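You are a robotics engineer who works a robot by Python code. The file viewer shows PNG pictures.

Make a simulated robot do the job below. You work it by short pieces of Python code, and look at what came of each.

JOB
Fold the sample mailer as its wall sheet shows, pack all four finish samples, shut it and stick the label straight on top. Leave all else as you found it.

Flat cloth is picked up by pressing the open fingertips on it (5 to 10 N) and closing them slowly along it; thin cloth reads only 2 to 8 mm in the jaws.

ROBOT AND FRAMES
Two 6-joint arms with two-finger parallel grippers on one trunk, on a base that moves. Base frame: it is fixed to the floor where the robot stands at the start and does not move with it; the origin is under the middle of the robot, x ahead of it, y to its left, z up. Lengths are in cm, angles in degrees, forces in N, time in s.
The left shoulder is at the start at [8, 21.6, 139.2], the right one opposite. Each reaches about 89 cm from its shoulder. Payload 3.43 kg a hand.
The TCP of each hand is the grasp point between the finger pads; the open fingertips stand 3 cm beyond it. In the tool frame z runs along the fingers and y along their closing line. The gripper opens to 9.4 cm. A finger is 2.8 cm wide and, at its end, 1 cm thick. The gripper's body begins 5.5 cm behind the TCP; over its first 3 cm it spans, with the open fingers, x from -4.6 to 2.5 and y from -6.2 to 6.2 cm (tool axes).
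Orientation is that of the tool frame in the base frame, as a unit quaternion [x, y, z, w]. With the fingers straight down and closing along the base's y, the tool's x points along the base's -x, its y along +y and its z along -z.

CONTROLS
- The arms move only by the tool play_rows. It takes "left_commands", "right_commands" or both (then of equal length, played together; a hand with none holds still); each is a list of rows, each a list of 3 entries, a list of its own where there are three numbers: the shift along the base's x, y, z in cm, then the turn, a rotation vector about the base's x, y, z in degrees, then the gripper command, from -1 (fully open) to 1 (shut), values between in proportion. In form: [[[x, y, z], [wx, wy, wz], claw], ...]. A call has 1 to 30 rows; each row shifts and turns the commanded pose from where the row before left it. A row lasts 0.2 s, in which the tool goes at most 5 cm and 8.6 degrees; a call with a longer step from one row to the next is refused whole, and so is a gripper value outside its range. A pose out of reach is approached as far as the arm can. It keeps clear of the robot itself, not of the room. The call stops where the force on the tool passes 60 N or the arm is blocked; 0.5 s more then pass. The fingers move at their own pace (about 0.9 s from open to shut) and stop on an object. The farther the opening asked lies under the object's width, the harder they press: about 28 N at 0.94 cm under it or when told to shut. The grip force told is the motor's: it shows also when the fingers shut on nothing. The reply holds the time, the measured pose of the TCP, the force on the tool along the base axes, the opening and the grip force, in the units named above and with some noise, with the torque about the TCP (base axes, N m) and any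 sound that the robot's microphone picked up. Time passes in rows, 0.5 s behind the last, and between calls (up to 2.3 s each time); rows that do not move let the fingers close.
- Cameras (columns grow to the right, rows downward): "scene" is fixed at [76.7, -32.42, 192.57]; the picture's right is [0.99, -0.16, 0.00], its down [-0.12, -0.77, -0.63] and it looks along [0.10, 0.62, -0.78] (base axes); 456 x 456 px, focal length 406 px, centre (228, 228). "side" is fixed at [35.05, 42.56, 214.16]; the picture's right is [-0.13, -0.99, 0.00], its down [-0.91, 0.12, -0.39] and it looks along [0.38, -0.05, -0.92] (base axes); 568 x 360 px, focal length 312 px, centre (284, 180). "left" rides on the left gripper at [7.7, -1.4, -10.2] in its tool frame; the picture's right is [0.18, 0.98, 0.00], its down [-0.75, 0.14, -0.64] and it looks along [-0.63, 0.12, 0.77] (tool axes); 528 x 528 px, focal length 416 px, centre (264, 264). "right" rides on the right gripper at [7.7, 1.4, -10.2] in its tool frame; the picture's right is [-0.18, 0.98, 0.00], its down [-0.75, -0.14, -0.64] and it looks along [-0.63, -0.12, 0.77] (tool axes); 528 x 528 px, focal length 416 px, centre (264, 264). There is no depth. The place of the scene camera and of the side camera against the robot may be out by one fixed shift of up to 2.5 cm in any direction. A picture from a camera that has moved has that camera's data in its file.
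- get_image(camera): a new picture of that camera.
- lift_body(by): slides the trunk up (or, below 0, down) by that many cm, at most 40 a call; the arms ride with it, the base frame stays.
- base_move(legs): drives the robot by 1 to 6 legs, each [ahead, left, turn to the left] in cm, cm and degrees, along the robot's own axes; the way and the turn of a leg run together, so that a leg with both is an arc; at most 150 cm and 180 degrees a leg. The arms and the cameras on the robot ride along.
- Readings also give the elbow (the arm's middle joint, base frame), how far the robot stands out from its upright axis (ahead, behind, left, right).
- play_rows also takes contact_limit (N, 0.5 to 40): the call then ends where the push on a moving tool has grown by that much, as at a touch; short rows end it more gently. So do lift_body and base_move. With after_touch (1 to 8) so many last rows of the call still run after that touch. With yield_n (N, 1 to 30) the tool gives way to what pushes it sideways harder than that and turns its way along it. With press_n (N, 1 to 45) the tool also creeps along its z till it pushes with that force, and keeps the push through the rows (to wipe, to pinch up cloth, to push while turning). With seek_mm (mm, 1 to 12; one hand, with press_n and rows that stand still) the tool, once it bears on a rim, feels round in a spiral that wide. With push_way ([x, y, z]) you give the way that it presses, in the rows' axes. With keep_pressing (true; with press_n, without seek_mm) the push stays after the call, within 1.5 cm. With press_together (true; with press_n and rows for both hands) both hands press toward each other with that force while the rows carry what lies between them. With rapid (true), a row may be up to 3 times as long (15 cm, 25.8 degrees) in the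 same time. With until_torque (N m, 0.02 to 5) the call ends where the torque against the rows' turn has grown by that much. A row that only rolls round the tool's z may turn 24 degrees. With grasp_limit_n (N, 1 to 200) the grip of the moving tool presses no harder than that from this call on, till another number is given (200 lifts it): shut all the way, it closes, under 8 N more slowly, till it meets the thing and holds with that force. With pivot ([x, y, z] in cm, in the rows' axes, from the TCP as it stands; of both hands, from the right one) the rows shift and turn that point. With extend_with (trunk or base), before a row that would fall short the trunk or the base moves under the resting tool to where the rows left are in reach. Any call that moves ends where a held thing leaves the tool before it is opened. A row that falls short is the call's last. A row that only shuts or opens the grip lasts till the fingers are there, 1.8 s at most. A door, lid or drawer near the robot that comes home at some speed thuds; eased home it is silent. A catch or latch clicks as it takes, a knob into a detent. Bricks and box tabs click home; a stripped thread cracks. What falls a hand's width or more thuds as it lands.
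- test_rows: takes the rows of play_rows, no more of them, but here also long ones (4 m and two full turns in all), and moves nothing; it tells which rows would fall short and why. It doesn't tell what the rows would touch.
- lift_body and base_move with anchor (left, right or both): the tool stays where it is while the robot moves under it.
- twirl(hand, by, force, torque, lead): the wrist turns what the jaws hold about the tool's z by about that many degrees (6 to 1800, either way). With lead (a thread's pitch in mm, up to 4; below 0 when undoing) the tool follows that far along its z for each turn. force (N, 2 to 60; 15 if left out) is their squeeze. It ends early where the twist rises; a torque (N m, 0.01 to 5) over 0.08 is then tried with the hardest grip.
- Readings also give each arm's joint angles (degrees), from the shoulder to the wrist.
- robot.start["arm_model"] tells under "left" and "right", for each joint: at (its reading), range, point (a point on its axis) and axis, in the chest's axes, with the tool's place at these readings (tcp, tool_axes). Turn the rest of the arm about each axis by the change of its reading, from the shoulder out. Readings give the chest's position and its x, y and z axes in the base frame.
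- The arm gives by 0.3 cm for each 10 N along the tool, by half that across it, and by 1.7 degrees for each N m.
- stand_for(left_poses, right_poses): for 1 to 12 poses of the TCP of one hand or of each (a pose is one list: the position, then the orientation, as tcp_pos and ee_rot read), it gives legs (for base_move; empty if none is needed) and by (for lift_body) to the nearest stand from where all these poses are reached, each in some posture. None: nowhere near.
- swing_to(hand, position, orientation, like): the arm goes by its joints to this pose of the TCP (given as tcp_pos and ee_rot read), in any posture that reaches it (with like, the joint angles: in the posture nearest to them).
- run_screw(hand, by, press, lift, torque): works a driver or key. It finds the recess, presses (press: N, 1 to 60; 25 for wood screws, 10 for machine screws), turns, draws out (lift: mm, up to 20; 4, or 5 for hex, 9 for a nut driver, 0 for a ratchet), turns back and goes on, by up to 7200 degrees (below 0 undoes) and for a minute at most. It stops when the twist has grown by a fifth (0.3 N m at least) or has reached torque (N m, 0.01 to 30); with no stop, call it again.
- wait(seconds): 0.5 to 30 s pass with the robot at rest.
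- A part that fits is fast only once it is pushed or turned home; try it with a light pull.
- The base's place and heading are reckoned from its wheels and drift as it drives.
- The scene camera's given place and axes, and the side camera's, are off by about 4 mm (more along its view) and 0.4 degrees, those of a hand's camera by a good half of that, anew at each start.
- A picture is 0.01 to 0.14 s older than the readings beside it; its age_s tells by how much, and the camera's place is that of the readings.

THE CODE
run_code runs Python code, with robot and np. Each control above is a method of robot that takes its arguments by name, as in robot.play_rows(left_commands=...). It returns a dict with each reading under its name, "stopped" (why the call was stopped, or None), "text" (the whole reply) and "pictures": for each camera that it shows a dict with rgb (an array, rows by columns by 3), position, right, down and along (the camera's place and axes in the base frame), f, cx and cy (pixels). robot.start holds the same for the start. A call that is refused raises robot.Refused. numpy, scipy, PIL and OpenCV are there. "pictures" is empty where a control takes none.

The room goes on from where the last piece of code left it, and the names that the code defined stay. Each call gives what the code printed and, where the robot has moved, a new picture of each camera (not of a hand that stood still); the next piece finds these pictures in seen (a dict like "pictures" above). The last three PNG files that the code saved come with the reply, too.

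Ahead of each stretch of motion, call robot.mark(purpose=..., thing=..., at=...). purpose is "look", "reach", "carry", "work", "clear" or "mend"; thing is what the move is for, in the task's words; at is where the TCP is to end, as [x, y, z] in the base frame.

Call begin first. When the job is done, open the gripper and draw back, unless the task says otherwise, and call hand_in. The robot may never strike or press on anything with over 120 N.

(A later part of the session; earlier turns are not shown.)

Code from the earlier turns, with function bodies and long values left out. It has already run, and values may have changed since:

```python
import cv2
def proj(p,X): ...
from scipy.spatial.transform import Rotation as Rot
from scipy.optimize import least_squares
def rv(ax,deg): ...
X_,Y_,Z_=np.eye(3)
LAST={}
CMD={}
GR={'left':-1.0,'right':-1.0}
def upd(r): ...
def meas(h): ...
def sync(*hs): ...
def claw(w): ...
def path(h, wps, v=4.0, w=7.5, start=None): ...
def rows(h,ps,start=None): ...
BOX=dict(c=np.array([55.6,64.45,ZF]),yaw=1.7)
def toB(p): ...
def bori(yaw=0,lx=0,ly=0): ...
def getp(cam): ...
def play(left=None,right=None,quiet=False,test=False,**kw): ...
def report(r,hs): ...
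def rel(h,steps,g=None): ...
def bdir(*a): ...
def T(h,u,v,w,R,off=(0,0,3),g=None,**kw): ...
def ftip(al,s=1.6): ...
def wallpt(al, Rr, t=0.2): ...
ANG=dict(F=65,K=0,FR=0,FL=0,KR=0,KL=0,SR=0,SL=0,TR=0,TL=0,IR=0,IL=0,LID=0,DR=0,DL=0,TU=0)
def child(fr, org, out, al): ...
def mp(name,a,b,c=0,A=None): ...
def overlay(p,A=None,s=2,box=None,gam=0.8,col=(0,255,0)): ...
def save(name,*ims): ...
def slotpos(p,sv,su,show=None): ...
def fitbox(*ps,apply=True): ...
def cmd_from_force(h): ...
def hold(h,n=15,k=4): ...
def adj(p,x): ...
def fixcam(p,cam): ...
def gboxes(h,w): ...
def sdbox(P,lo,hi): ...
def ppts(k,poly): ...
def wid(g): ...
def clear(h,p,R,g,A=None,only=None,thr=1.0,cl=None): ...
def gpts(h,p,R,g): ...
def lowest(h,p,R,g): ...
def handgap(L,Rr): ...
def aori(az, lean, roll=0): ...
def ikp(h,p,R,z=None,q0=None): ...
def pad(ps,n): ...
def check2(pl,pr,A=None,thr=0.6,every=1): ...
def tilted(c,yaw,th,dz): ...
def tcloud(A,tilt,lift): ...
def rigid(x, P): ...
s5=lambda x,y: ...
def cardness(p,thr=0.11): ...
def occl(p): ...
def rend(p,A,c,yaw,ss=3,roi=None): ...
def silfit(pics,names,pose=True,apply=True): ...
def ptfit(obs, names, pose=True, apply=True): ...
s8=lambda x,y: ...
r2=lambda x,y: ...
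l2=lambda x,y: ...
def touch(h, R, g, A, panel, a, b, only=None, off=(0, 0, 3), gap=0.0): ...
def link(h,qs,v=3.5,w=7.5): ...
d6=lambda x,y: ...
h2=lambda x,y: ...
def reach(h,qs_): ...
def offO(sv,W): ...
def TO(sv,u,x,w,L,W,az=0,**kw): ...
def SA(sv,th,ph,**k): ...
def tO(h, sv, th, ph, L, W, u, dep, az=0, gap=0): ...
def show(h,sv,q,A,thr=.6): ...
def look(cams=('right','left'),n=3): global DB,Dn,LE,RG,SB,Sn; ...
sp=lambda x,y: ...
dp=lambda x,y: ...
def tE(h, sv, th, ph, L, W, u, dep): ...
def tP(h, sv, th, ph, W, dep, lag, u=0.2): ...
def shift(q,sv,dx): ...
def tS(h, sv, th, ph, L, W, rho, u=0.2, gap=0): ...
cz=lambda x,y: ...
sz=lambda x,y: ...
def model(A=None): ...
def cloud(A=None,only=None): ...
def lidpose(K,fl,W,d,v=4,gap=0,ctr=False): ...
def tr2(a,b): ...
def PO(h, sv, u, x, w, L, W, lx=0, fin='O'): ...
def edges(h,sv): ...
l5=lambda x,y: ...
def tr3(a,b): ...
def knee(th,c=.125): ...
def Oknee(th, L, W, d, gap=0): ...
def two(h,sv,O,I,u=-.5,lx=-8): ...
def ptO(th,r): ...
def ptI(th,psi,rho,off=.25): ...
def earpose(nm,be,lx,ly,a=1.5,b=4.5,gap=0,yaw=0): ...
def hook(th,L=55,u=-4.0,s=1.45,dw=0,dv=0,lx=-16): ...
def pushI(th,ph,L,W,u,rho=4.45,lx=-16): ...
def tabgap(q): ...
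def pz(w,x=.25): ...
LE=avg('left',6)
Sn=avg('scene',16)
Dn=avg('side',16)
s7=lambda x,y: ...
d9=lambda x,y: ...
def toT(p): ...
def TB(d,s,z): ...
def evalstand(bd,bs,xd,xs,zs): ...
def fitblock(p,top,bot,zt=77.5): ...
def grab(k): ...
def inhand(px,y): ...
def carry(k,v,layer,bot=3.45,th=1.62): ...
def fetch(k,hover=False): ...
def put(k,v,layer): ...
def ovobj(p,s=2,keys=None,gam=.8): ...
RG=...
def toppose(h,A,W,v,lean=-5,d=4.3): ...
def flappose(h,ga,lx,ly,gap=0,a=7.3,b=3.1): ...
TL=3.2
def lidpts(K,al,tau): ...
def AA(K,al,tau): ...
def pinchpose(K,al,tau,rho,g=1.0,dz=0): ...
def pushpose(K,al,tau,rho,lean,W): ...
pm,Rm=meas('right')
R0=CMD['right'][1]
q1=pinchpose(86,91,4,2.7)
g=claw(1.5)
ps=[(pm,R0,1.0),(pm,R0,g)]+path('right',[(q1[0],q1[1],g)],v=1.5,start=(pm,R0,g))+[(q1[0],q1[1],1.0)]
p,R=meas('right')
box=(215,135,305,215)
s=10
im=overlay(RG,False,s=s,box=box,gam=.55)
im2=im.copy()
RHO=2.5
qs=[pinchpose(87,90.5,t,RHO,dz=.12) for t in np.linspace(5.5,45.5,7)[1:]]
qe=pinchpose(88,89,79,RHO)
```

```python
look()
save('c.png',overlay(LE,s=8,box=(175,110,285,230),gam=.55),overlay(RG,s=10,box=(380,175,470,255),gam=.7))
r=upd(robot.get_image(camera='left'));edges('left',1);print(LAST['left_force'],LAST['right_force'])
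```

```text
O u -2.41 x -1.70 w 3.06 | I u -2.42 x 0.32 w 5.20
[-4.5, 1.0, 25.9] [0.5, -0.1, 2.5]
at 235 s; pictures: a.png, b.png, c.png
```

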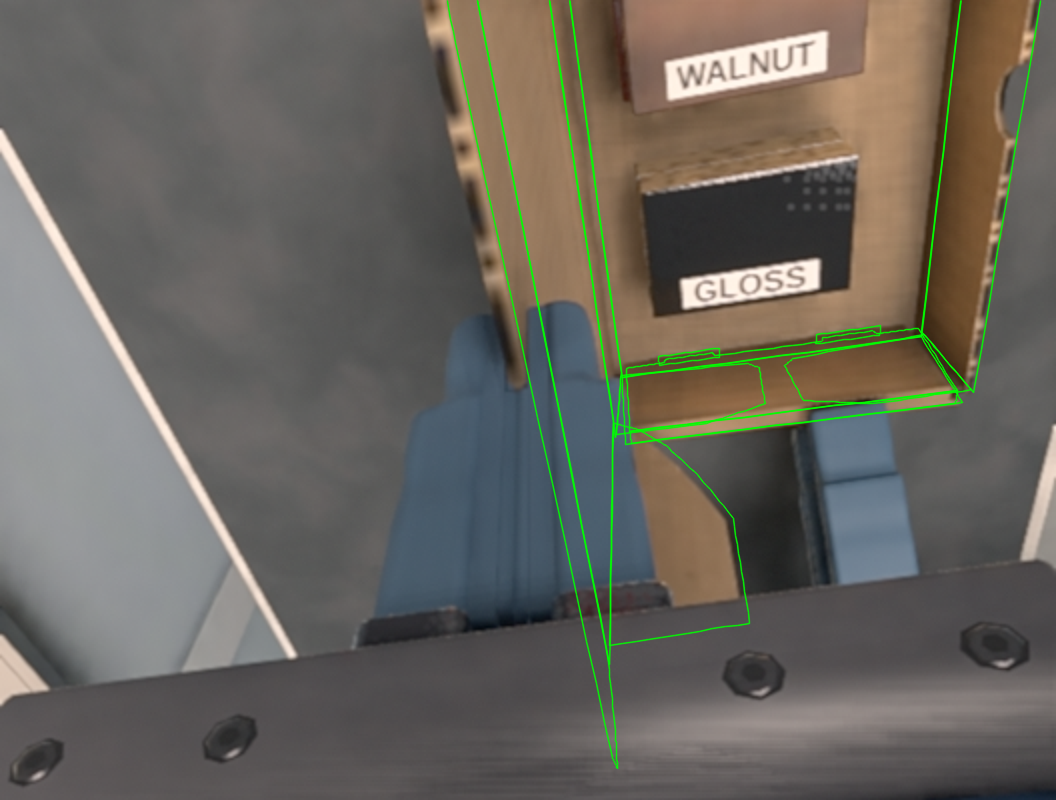

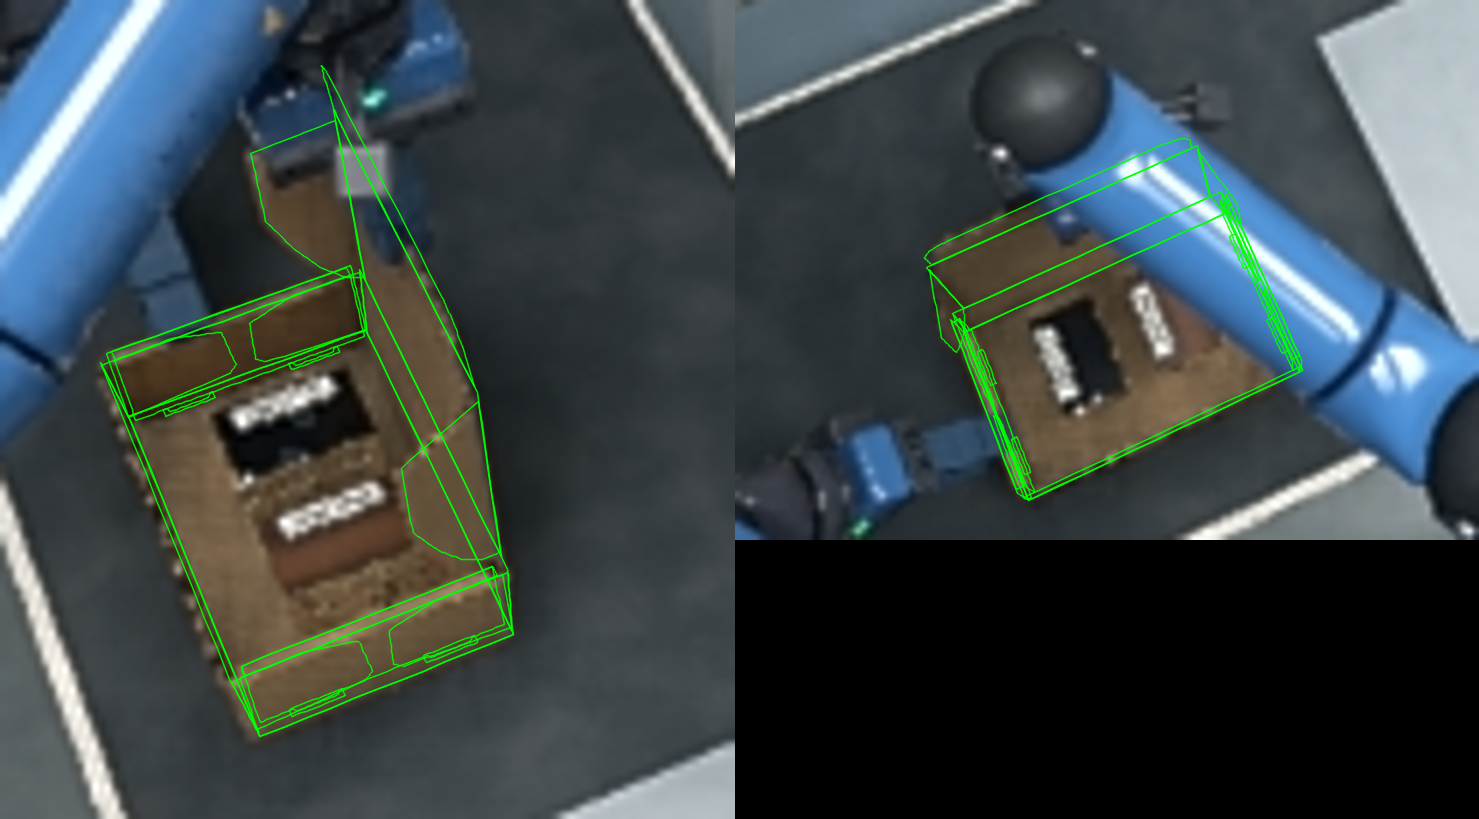

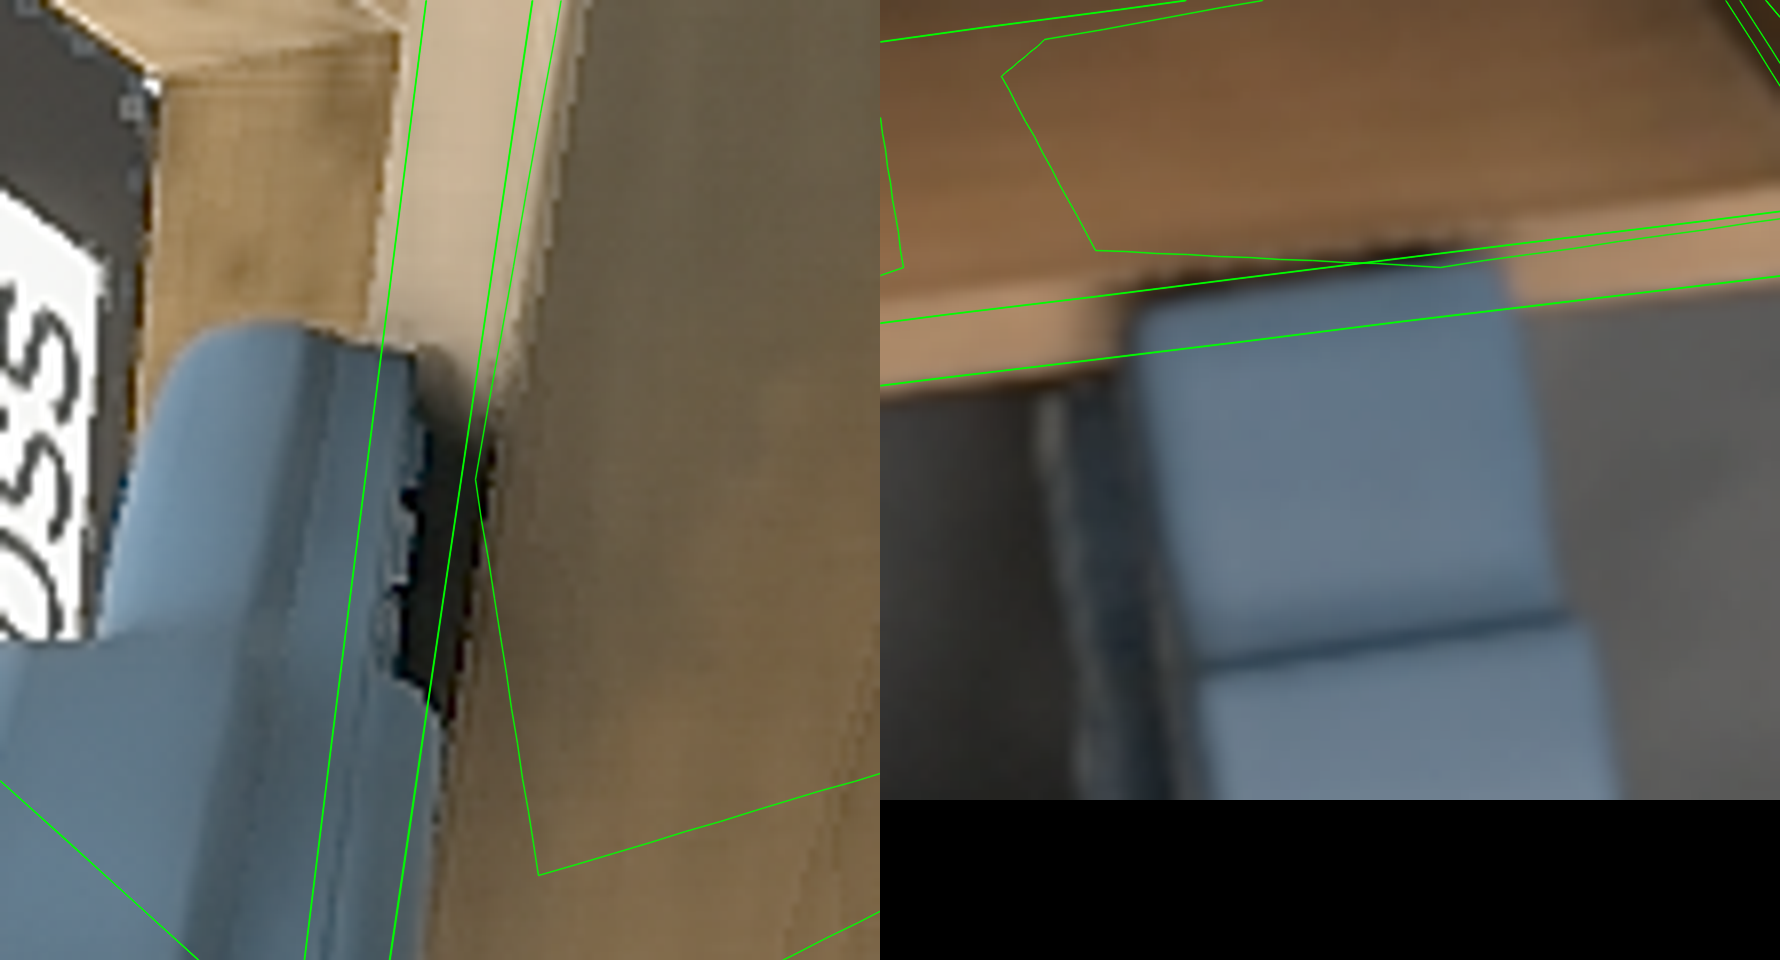

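```python
qs=[pinchpose(87,90.7,t,RHO,dz=.12) for t in np.linspace(3.7,45.7,7)[1:]]
robot.mark(purpose='work',thing='mailer: fold the tuck flap',at=[float(x) for x in qe[0]])
r=play(right=qs)
def fb(h): return (rv(Z_,-BOX['yaw'])@np.array(LAST[h+'_force'])).round(1),(rv(Z_,-BOX['yaw'])@np.array(LAST[h+'_wrist_torque'])).round(2)
print(fb('left'),fb('right'))
ANG.update(AA(87,90.7,45));look()
```

```text
right tcp [62.9  55.04 95.87] tipB [ 5.   -1.51 19.85] err [-0.05 -0.07  0.  ] 0.2deg F [-0.9, -0.8, 5.8] T [-0.09, 0.03, -0.07] w 0.18 gf 28.3 q [-44, 5, 0, 104, -31, -76, -47]
    clock: 236.9
(array([-3.2,  1.9, 28.2]), array([-0.89,  0.37, -0.09])) (array([-1.1, -0.5,  5.8]), array([-0.08,  0.06, -0.07]))
at 237 s; pictures: scene, right, side, a.png, c.png, b.png
```

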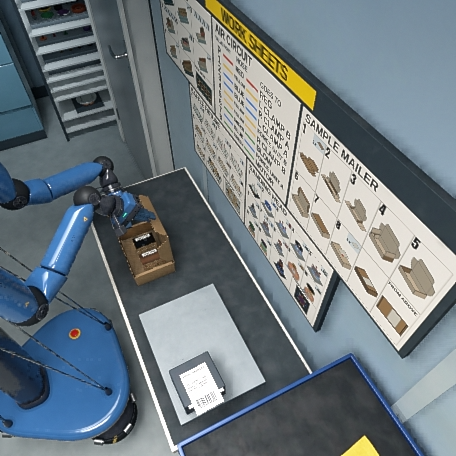

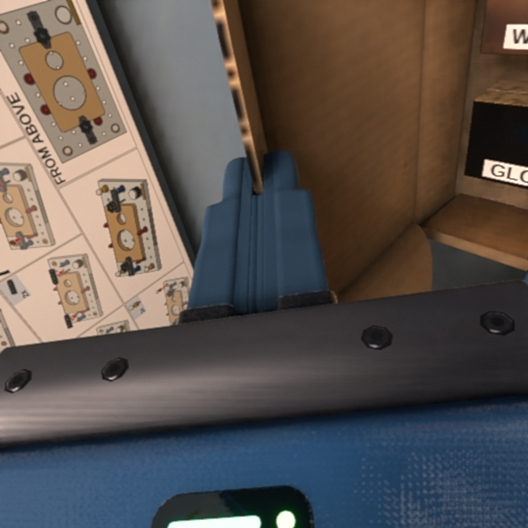

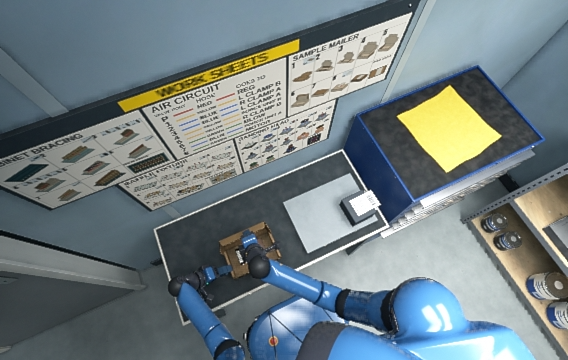

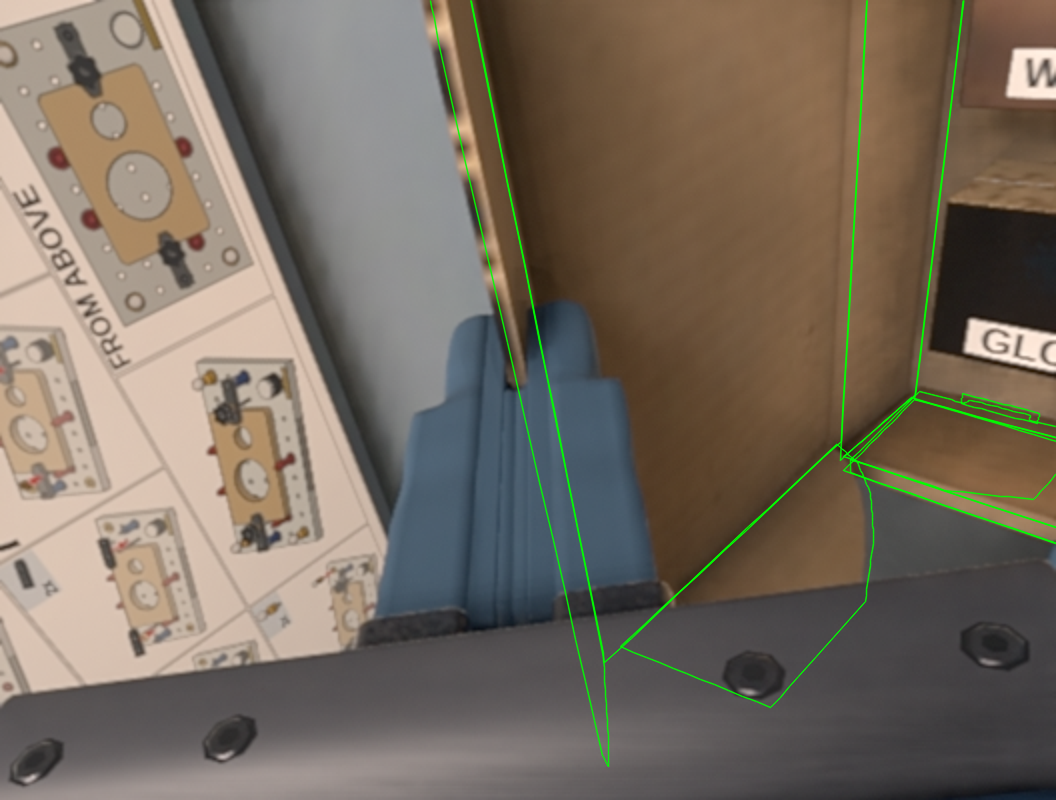

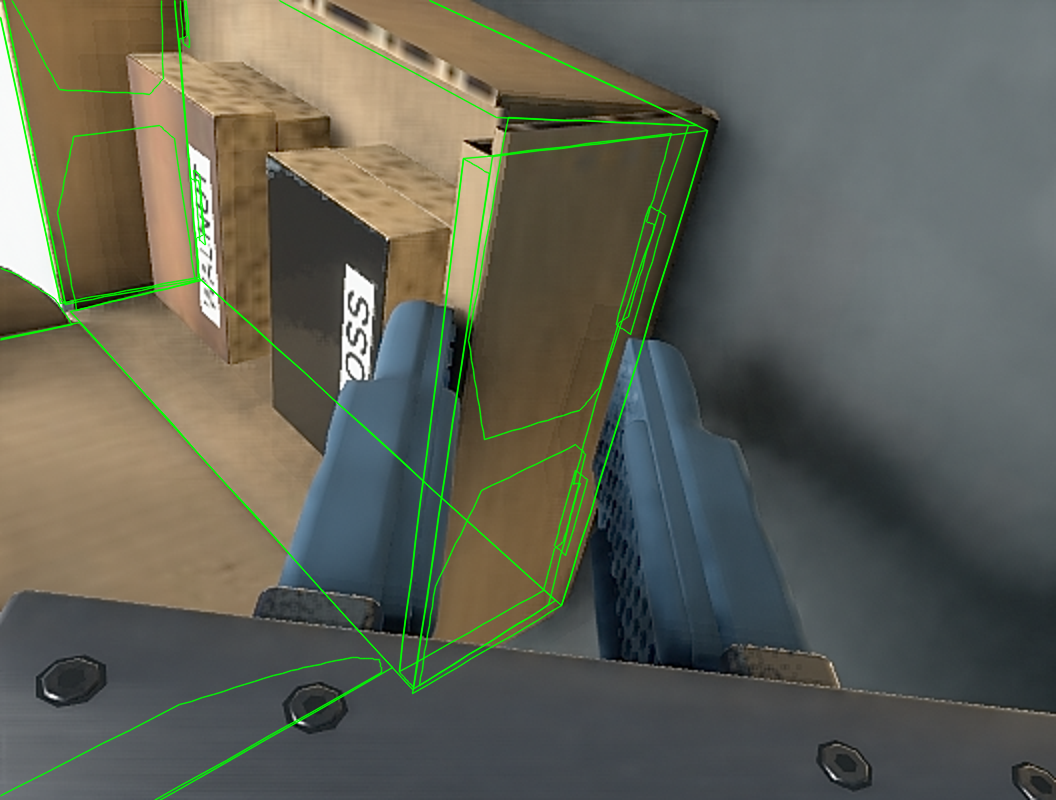

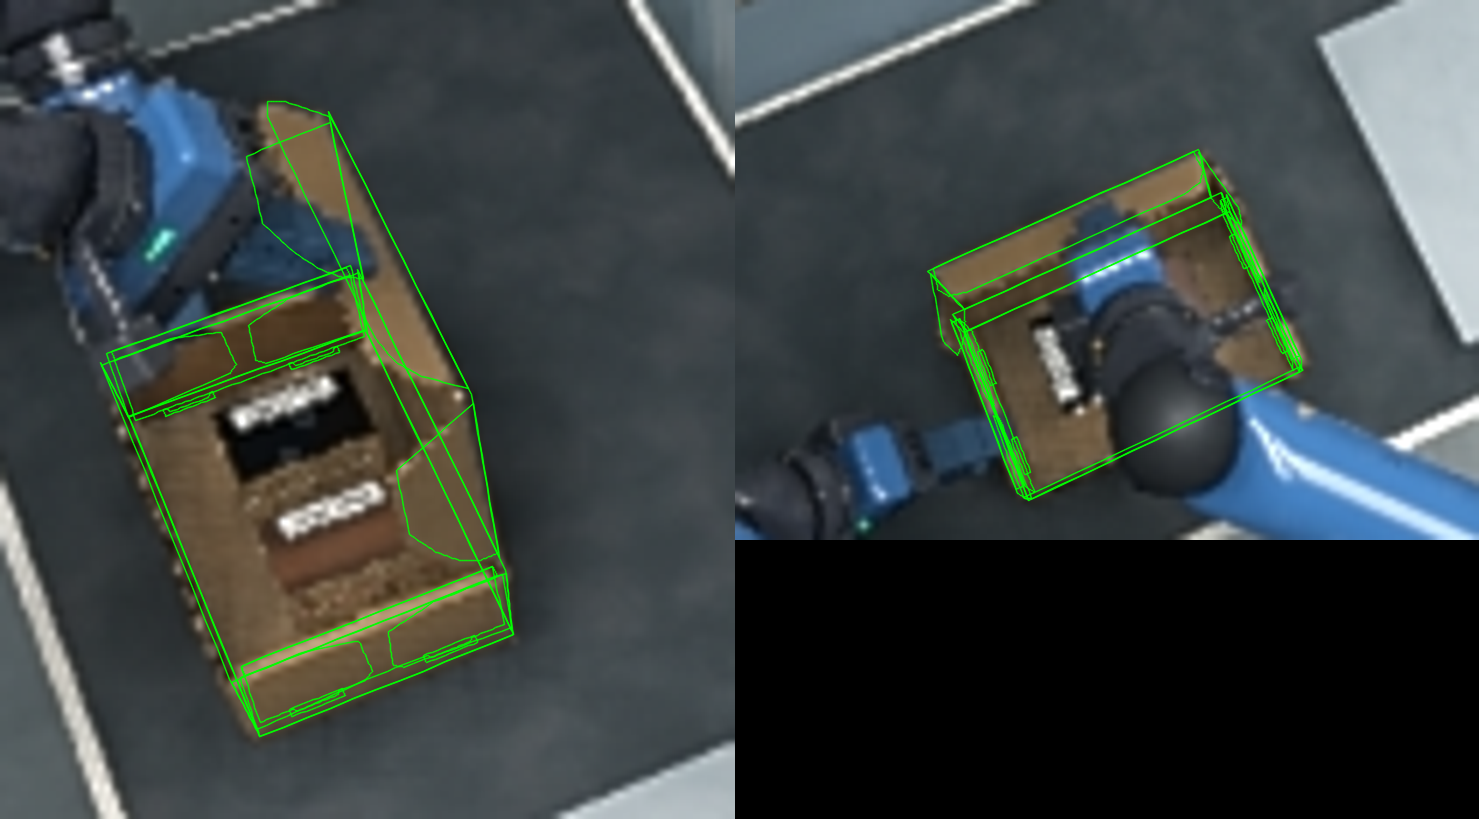

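```python
qs=[pinchpose(87+f,90.7-1.2*f,45.7+35.8*f,RHO,dz=.12) for f in np.linspace(0,1,6)[1:]]
r=play(right=qs)
print(fb('left'),fb('right'))
ANG.update(AA(88,89.5,81.5));look()
p,R=meas('right');F,Tq=fb('right');rr=(mp('TU',0,0)-toB(p))/100;print('crease moment',Tq[1]-(rr[2]*F[0]-rr[0]*F[2]))
```

```text
right tcp [61.11 54.41 92.72] tipB [ 3.96 -1.56 18.43] err [ 0.04 -0.1   0.09] 0.6deg F [0.3, 0.1, 6.6] T [0.04, -0.16, 0.01] w 0.18 gf 27.7 q [-54, -3, 0, 86, -86, -53, 3]
    clock: 238.3
(array([-3.4,  2.6, 27.3]), array([-0.91,  0.39, -0.14])) (array([0.3, 0. , 6.6]), array([-0.01, -0.16,  0.01]))
crease moment 0.21491865554113462
at 238 s; pictures: scene, right, side, a.png, c.png, b.png
```

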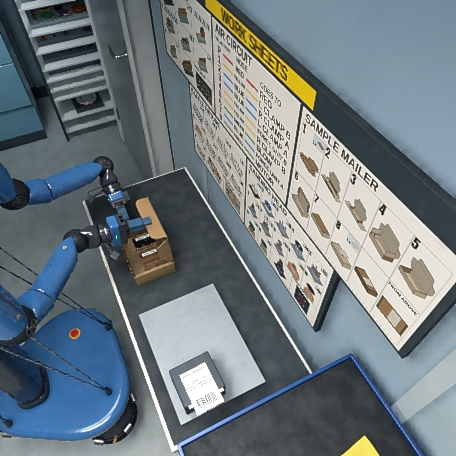

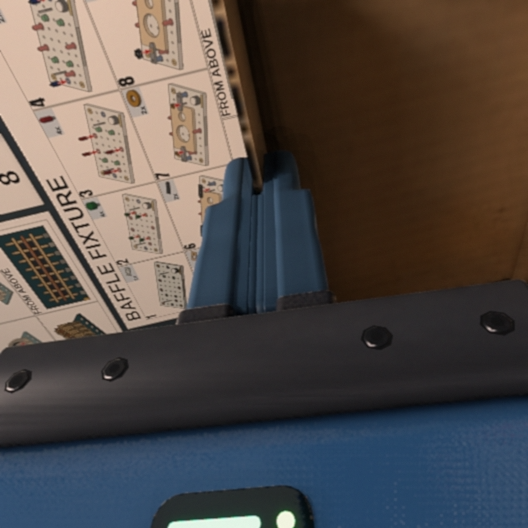

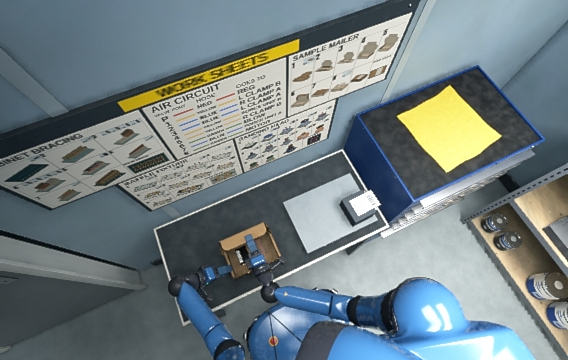

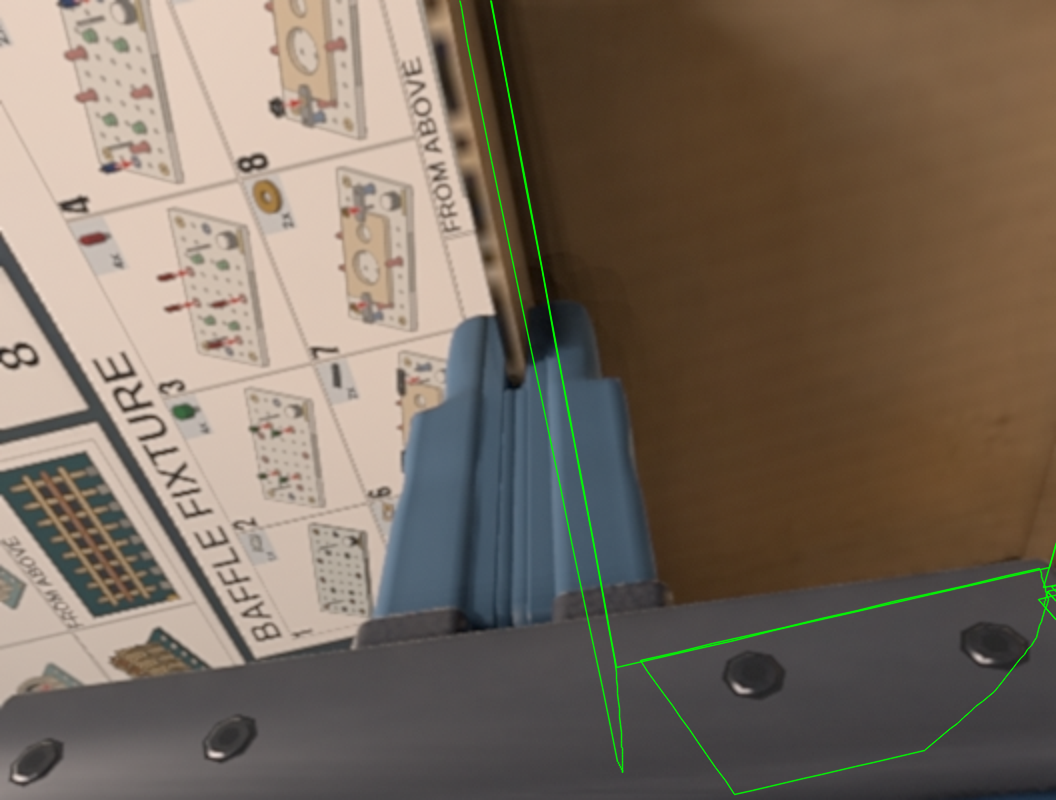

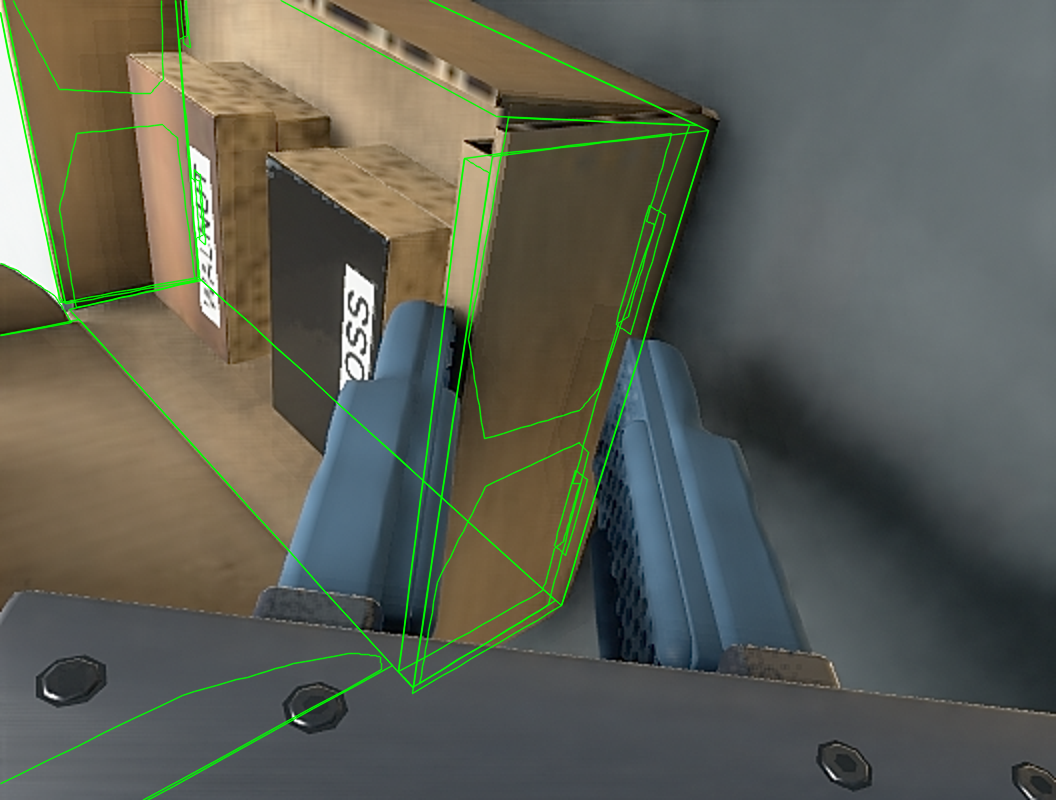

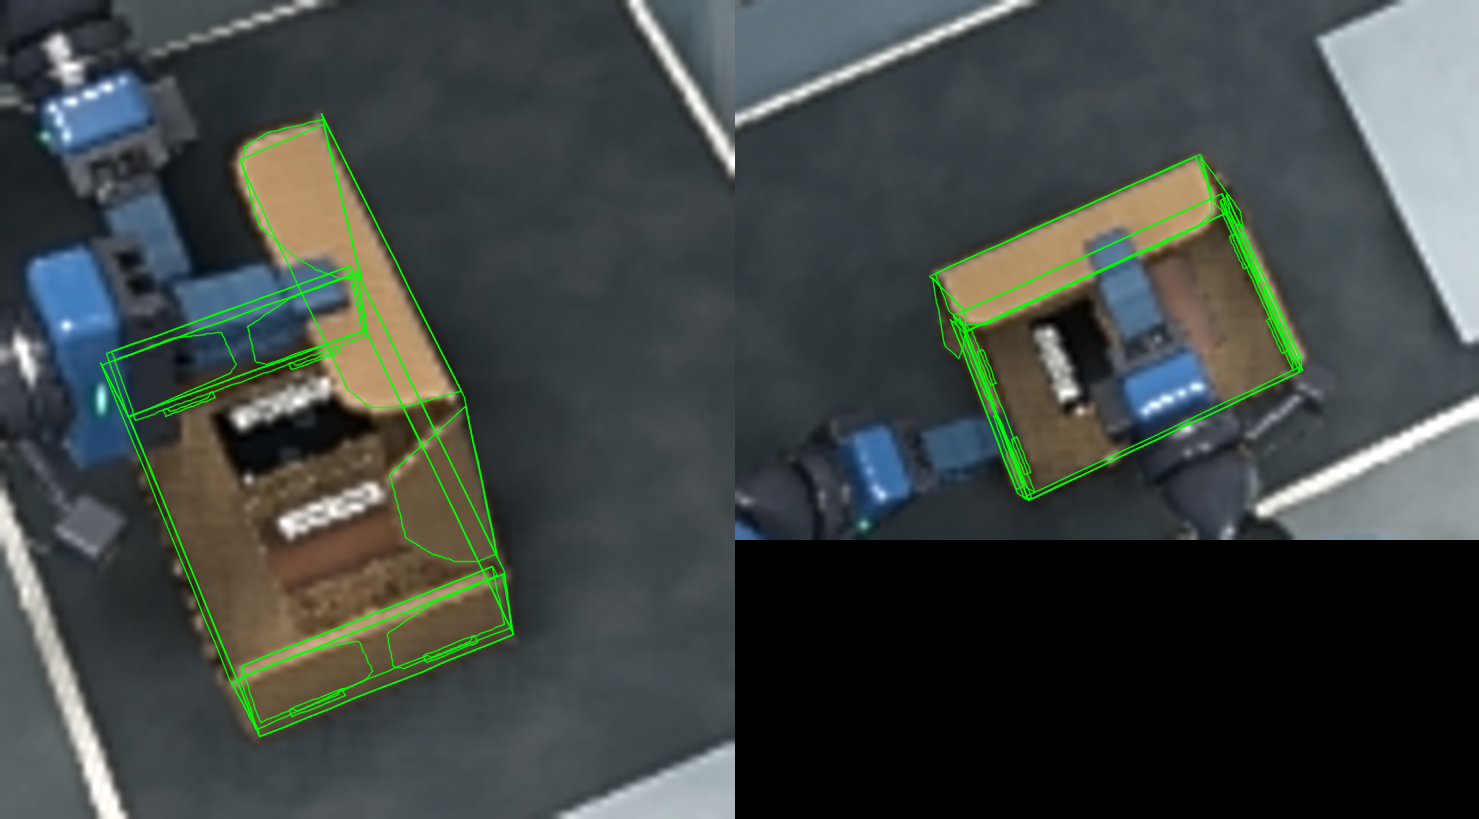

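```python
def interp(rowsP,ns):
    out=[]
    for a,b,n in zip(rowsP[:-1],rowsP[1:],ns):
        out+=[np.array(a)+(np.array(b)-np.array(a))*f for f in np.linspace(0,1,n+1)[1:]]
    return out
LP=[(88,89.5,81.5,82,.25),(89,86,82.5,81,1.7),(90,80,85,80,3.4),(90,70,89,76,4.5),(89,50,94,63,4.5)]
S=interp(LP,[3,3,3,5])
ps=[pushpose(K,al,tau,RHO,le,W) for K,al,tau,le,W in S]
ps=[(p,R,ps[min(i+1,len(ps)-1)][2]) for i,(p,R,g) in enumerate(ps)]
ps=[(CMD['right'][0]-[0,0,.15],CMD['right'][1],claw(.75))]+ps
print(np.round([np.linalg.norm(x[0]) for x in rows('right',ps)],1),np.round([np.linalg.norm(x[1]) for x in rows('right',ps)],1),play(right=ps,test=True))
robot.mark(purpose='work',thing='mailer: shut the lid',at=[float(x) for x in ps[-1][0]])
r=play(right=ps)
print(fb('left'),fb('right'))
ANG.update(AA(89,50,92));ANG.update(DL=82,DR=82);look()
```

```text
right hand would fall short: row 11, 12, 13, 14, 15 (row 11: the arm would meet the robot's body; short by 0.8 cm and 2.0 degrees; no clear posture reaches the last pose from here; it does with the base 0.0 cm ahead and 10.0 to the left; it does with the tool turned by [-5.0, 14.0, 0.0] degrees about the base axes; with extend_with the robot looks for a place from which the rows are in reach)
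[0.2 0.4 0.4 0.5 0.7 0.7 0.7 0.9 0.9 0.9 0.9 0.9 0.8 0.8 0.8] [0.  0.3 0.3 0.3 0.3 0.3 0.3 1.3 1.3 1.3 2.6 2.6 2.6 2.6 2.6] False
right tcp [56.37 52.96 88.76] tipB [-1.05 -1.5  14.18] err [3.22 1.   2.23] 13.9deg F [-2.7, -1.5, 6.7] T [0.11, -0.26, 0.0] w 4.6 gf 2.9 q [-61, -6, 0, 86, -80, -60, 4]
    clock: 241.4 | right hand out of reach, approached as far as the arm can: row 11 (row 11: the arm would meet the robot's body; short by 0.9 cm and 3.0 degrees)
(array([-2. ,  2. , 26.9]), array([-0.86,  0.37, -0.16])) (array([-3. , -0.6,  6.7]), array([ 0.03, -0.28,  0.  ]))
at 241 s; pictures: scene, right, side, a.png, c.png, b.png
```

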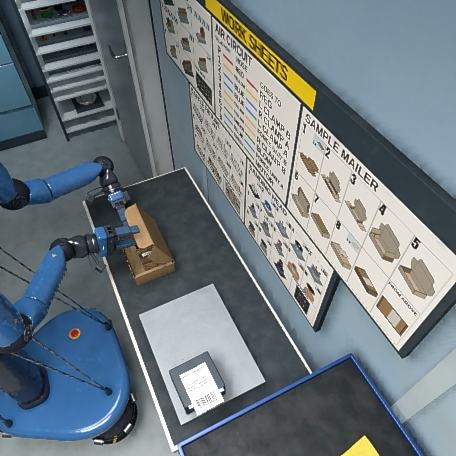

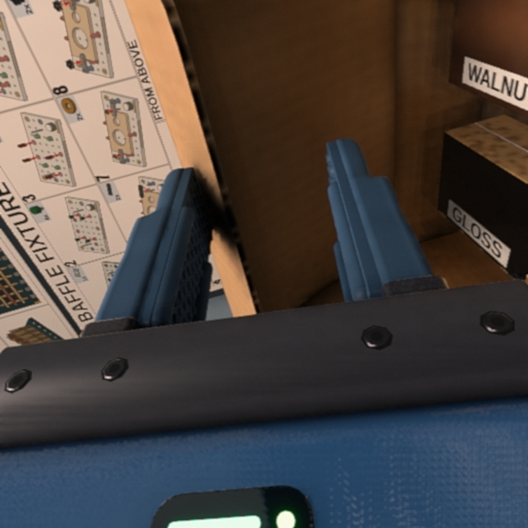

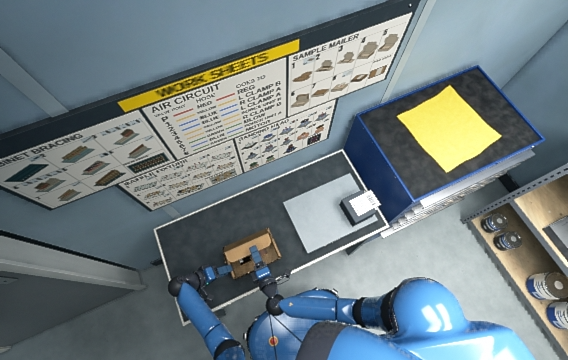

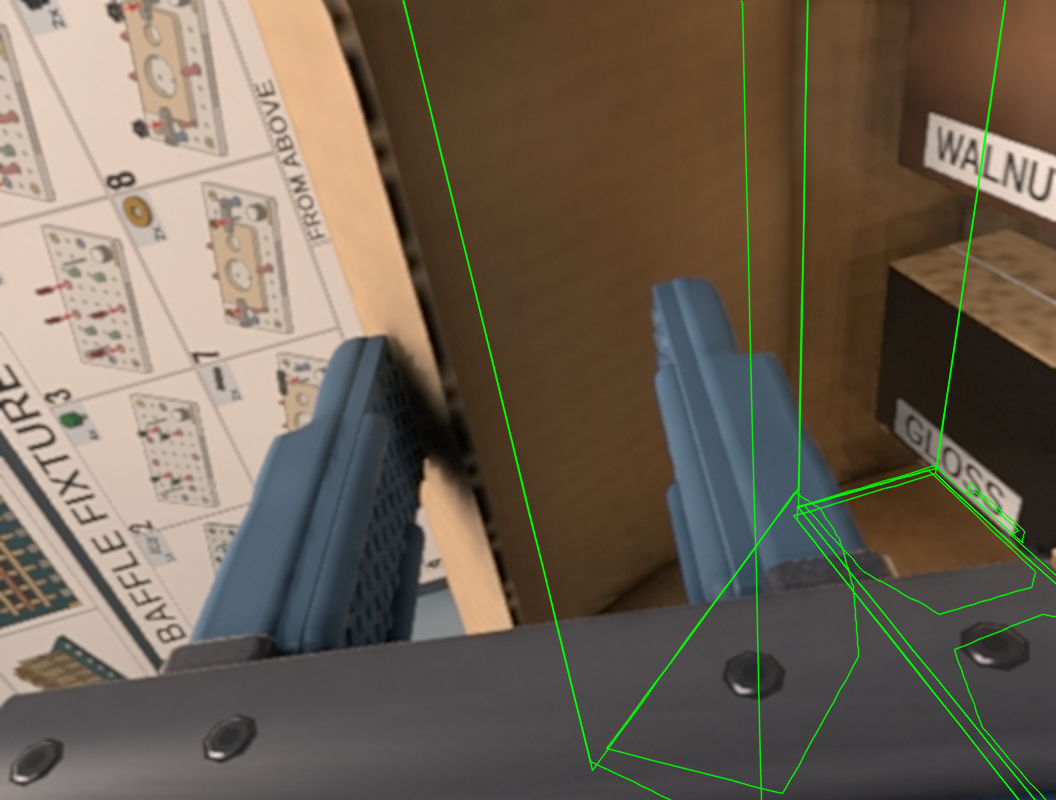

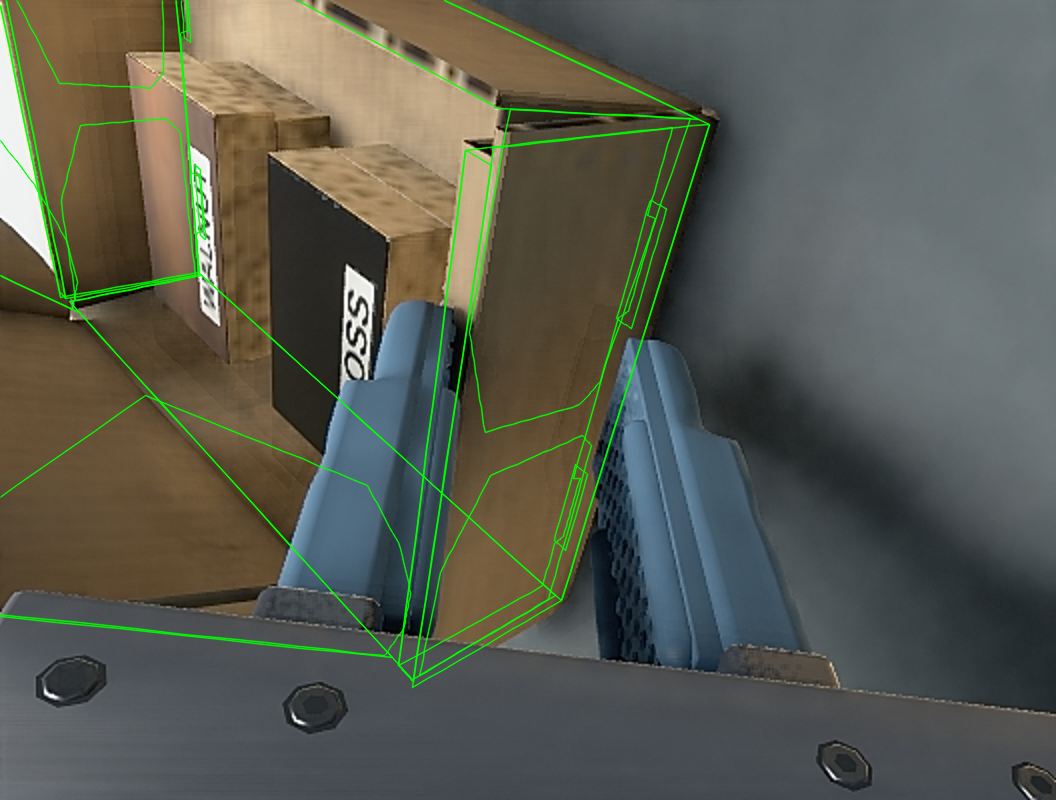

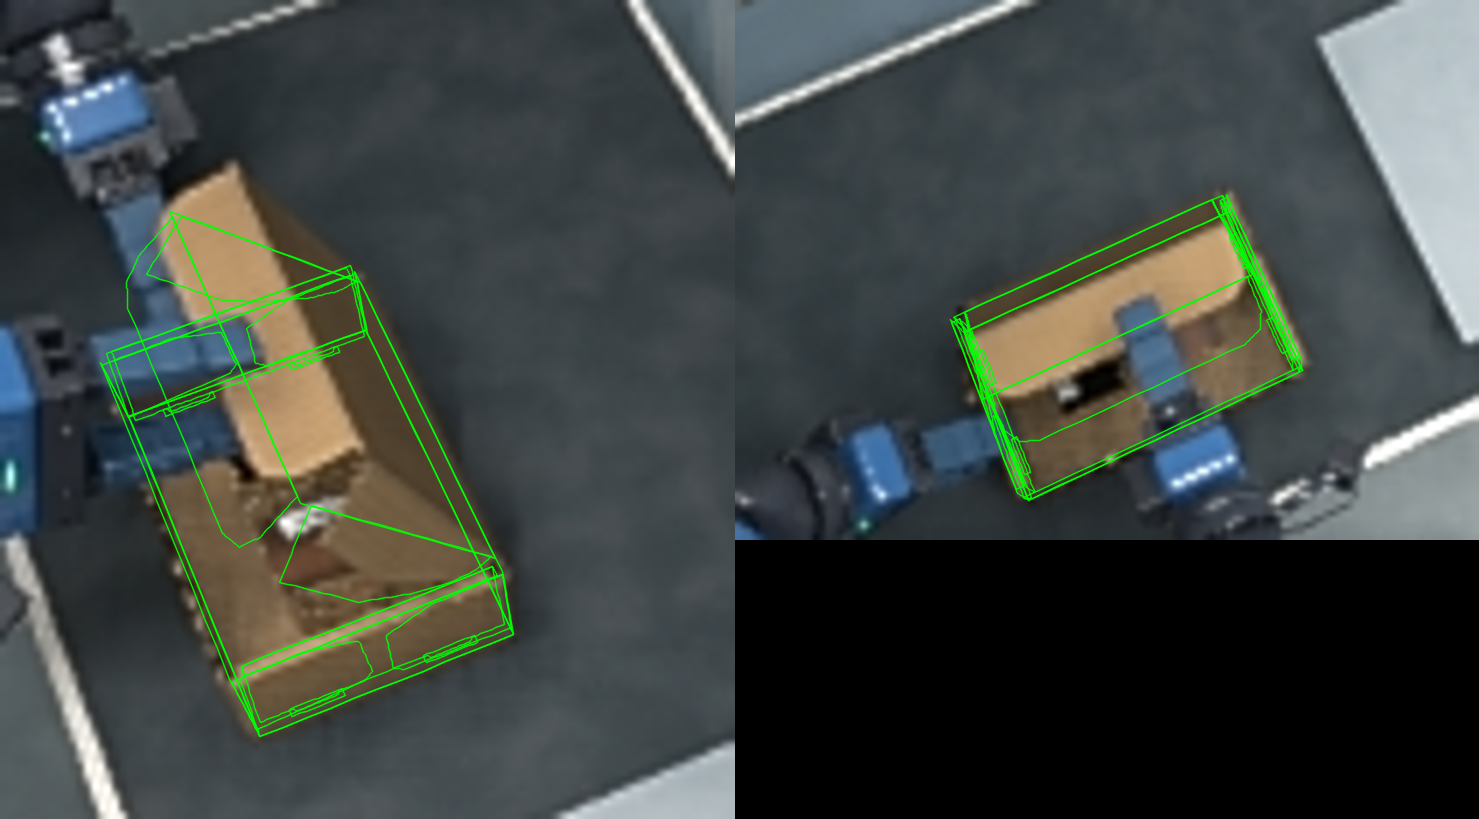

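```python
sync('right');GR['right']=claw(4.5)
p,R=meas('right');W=LAST['right_width'];pa=toB(p+R@[0,-W/2,TL]);print('pad edge',pa.round(2),'R in box',Rot.from_matrix(R@bori(90,0,0).T).as_rotvec(degrees=True)@rv(Z_,BOX['yaw']))
def solve(K,P,rho):
    f=lambda x:(lambda H,C,e,n:C+rho*e+.125*n-P)(*lidpts(K,*x))
    return least_squares(f,[60,90]).x
for K in(86,88,90): print(K,solve(K,pa[[0,2]]-[0,.1],2.5).round(1))
al,tau=solve(88,pa[[0,2]]-[0,.1],2.5);ANG.update(AA(88,al,tau));ANG.update(DL=78,DR=78)
save('a.png',overlay(RG,s=2,box=(0,0,528,400),gam=.7));save('b.png',overlay(Sn,s=7,box=SB,gam=1),overlay(Dn,s=6,box=DB,gam=1))
def tst(ps,h='right'):
    t=robot.test_rows(**{h+'_commands':rows(h,ps[:30])});return t['text'][:330]
for leans in([76,60,48,43,42,42],[76,55,42,36,35,35],[76,50,36,30,30,30]):
    LP=[(88,al,tau,leans[0],4.5),(88,58,91,leans[1],4.5),(88,45,94,leans[2],4.5),(87,33,96,leans[3],4.5),(86,21,98,leans[4],4.5),(86,13,92,leans[5],4.5)]
    S=interp(LP,[4,4,3,3,2]);ps=[pushpose(K,a,t,RHO,le,W) for K,a,t,le,W in S]
    print(leans,tst(ps));print([ikp('right',q[0],q[1]) for q in ps[3::3]])
```

```text
pad edge [-0.33 -1.5  16.37] R in box [ -0.27886245 -76.86030822  -0.22952735]
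86 [67.9 84.7]
88 [68.7 87.2]
90 [69.5 89.5]
[76, 60, 48, 43, 42, 42] every row is in reach
['m47 [-60, -8, 97, -57, -64, -15]', 'm47 [-60, -8, 100, -46, -68, -22]', 'm45 [-59, -8, 99, -40, -70, -24]', 'm46 [-60, -8, 96, -39, -69, -22]', 'm46 [-61, -7, 91, -40, -66, -19]']
[76, 55, 42, 36, 35, 35] every row is in reach
['m47 [-59, -7, 100, -50, -66, -21]', 'm43 [-58, -7, 102, -39, -72, -28]', 'm40 [-57, -6, 102, -32, -75, -31]', 'm42 [-57, -6, 99, -30, -73, -30]', 'm45 [-57, -6, 94, -31, -70, -27]']
[76, 50, 36, 30, 30, 30] every row is in reach
['m45 [-57, -7, 102, -43, -69, -27]', 'm39 [-55, -5, 104, -33, -76, -33]', 'm36 [-54, -5, 103, -26, -79, -36]', 'm38 [-54, -5, 100, -24, -77, -34]', 'm42 [-55, -5, 95, -25, -73, -31]']
at 241 s; pictures: scene, side, a.png, b.png
```

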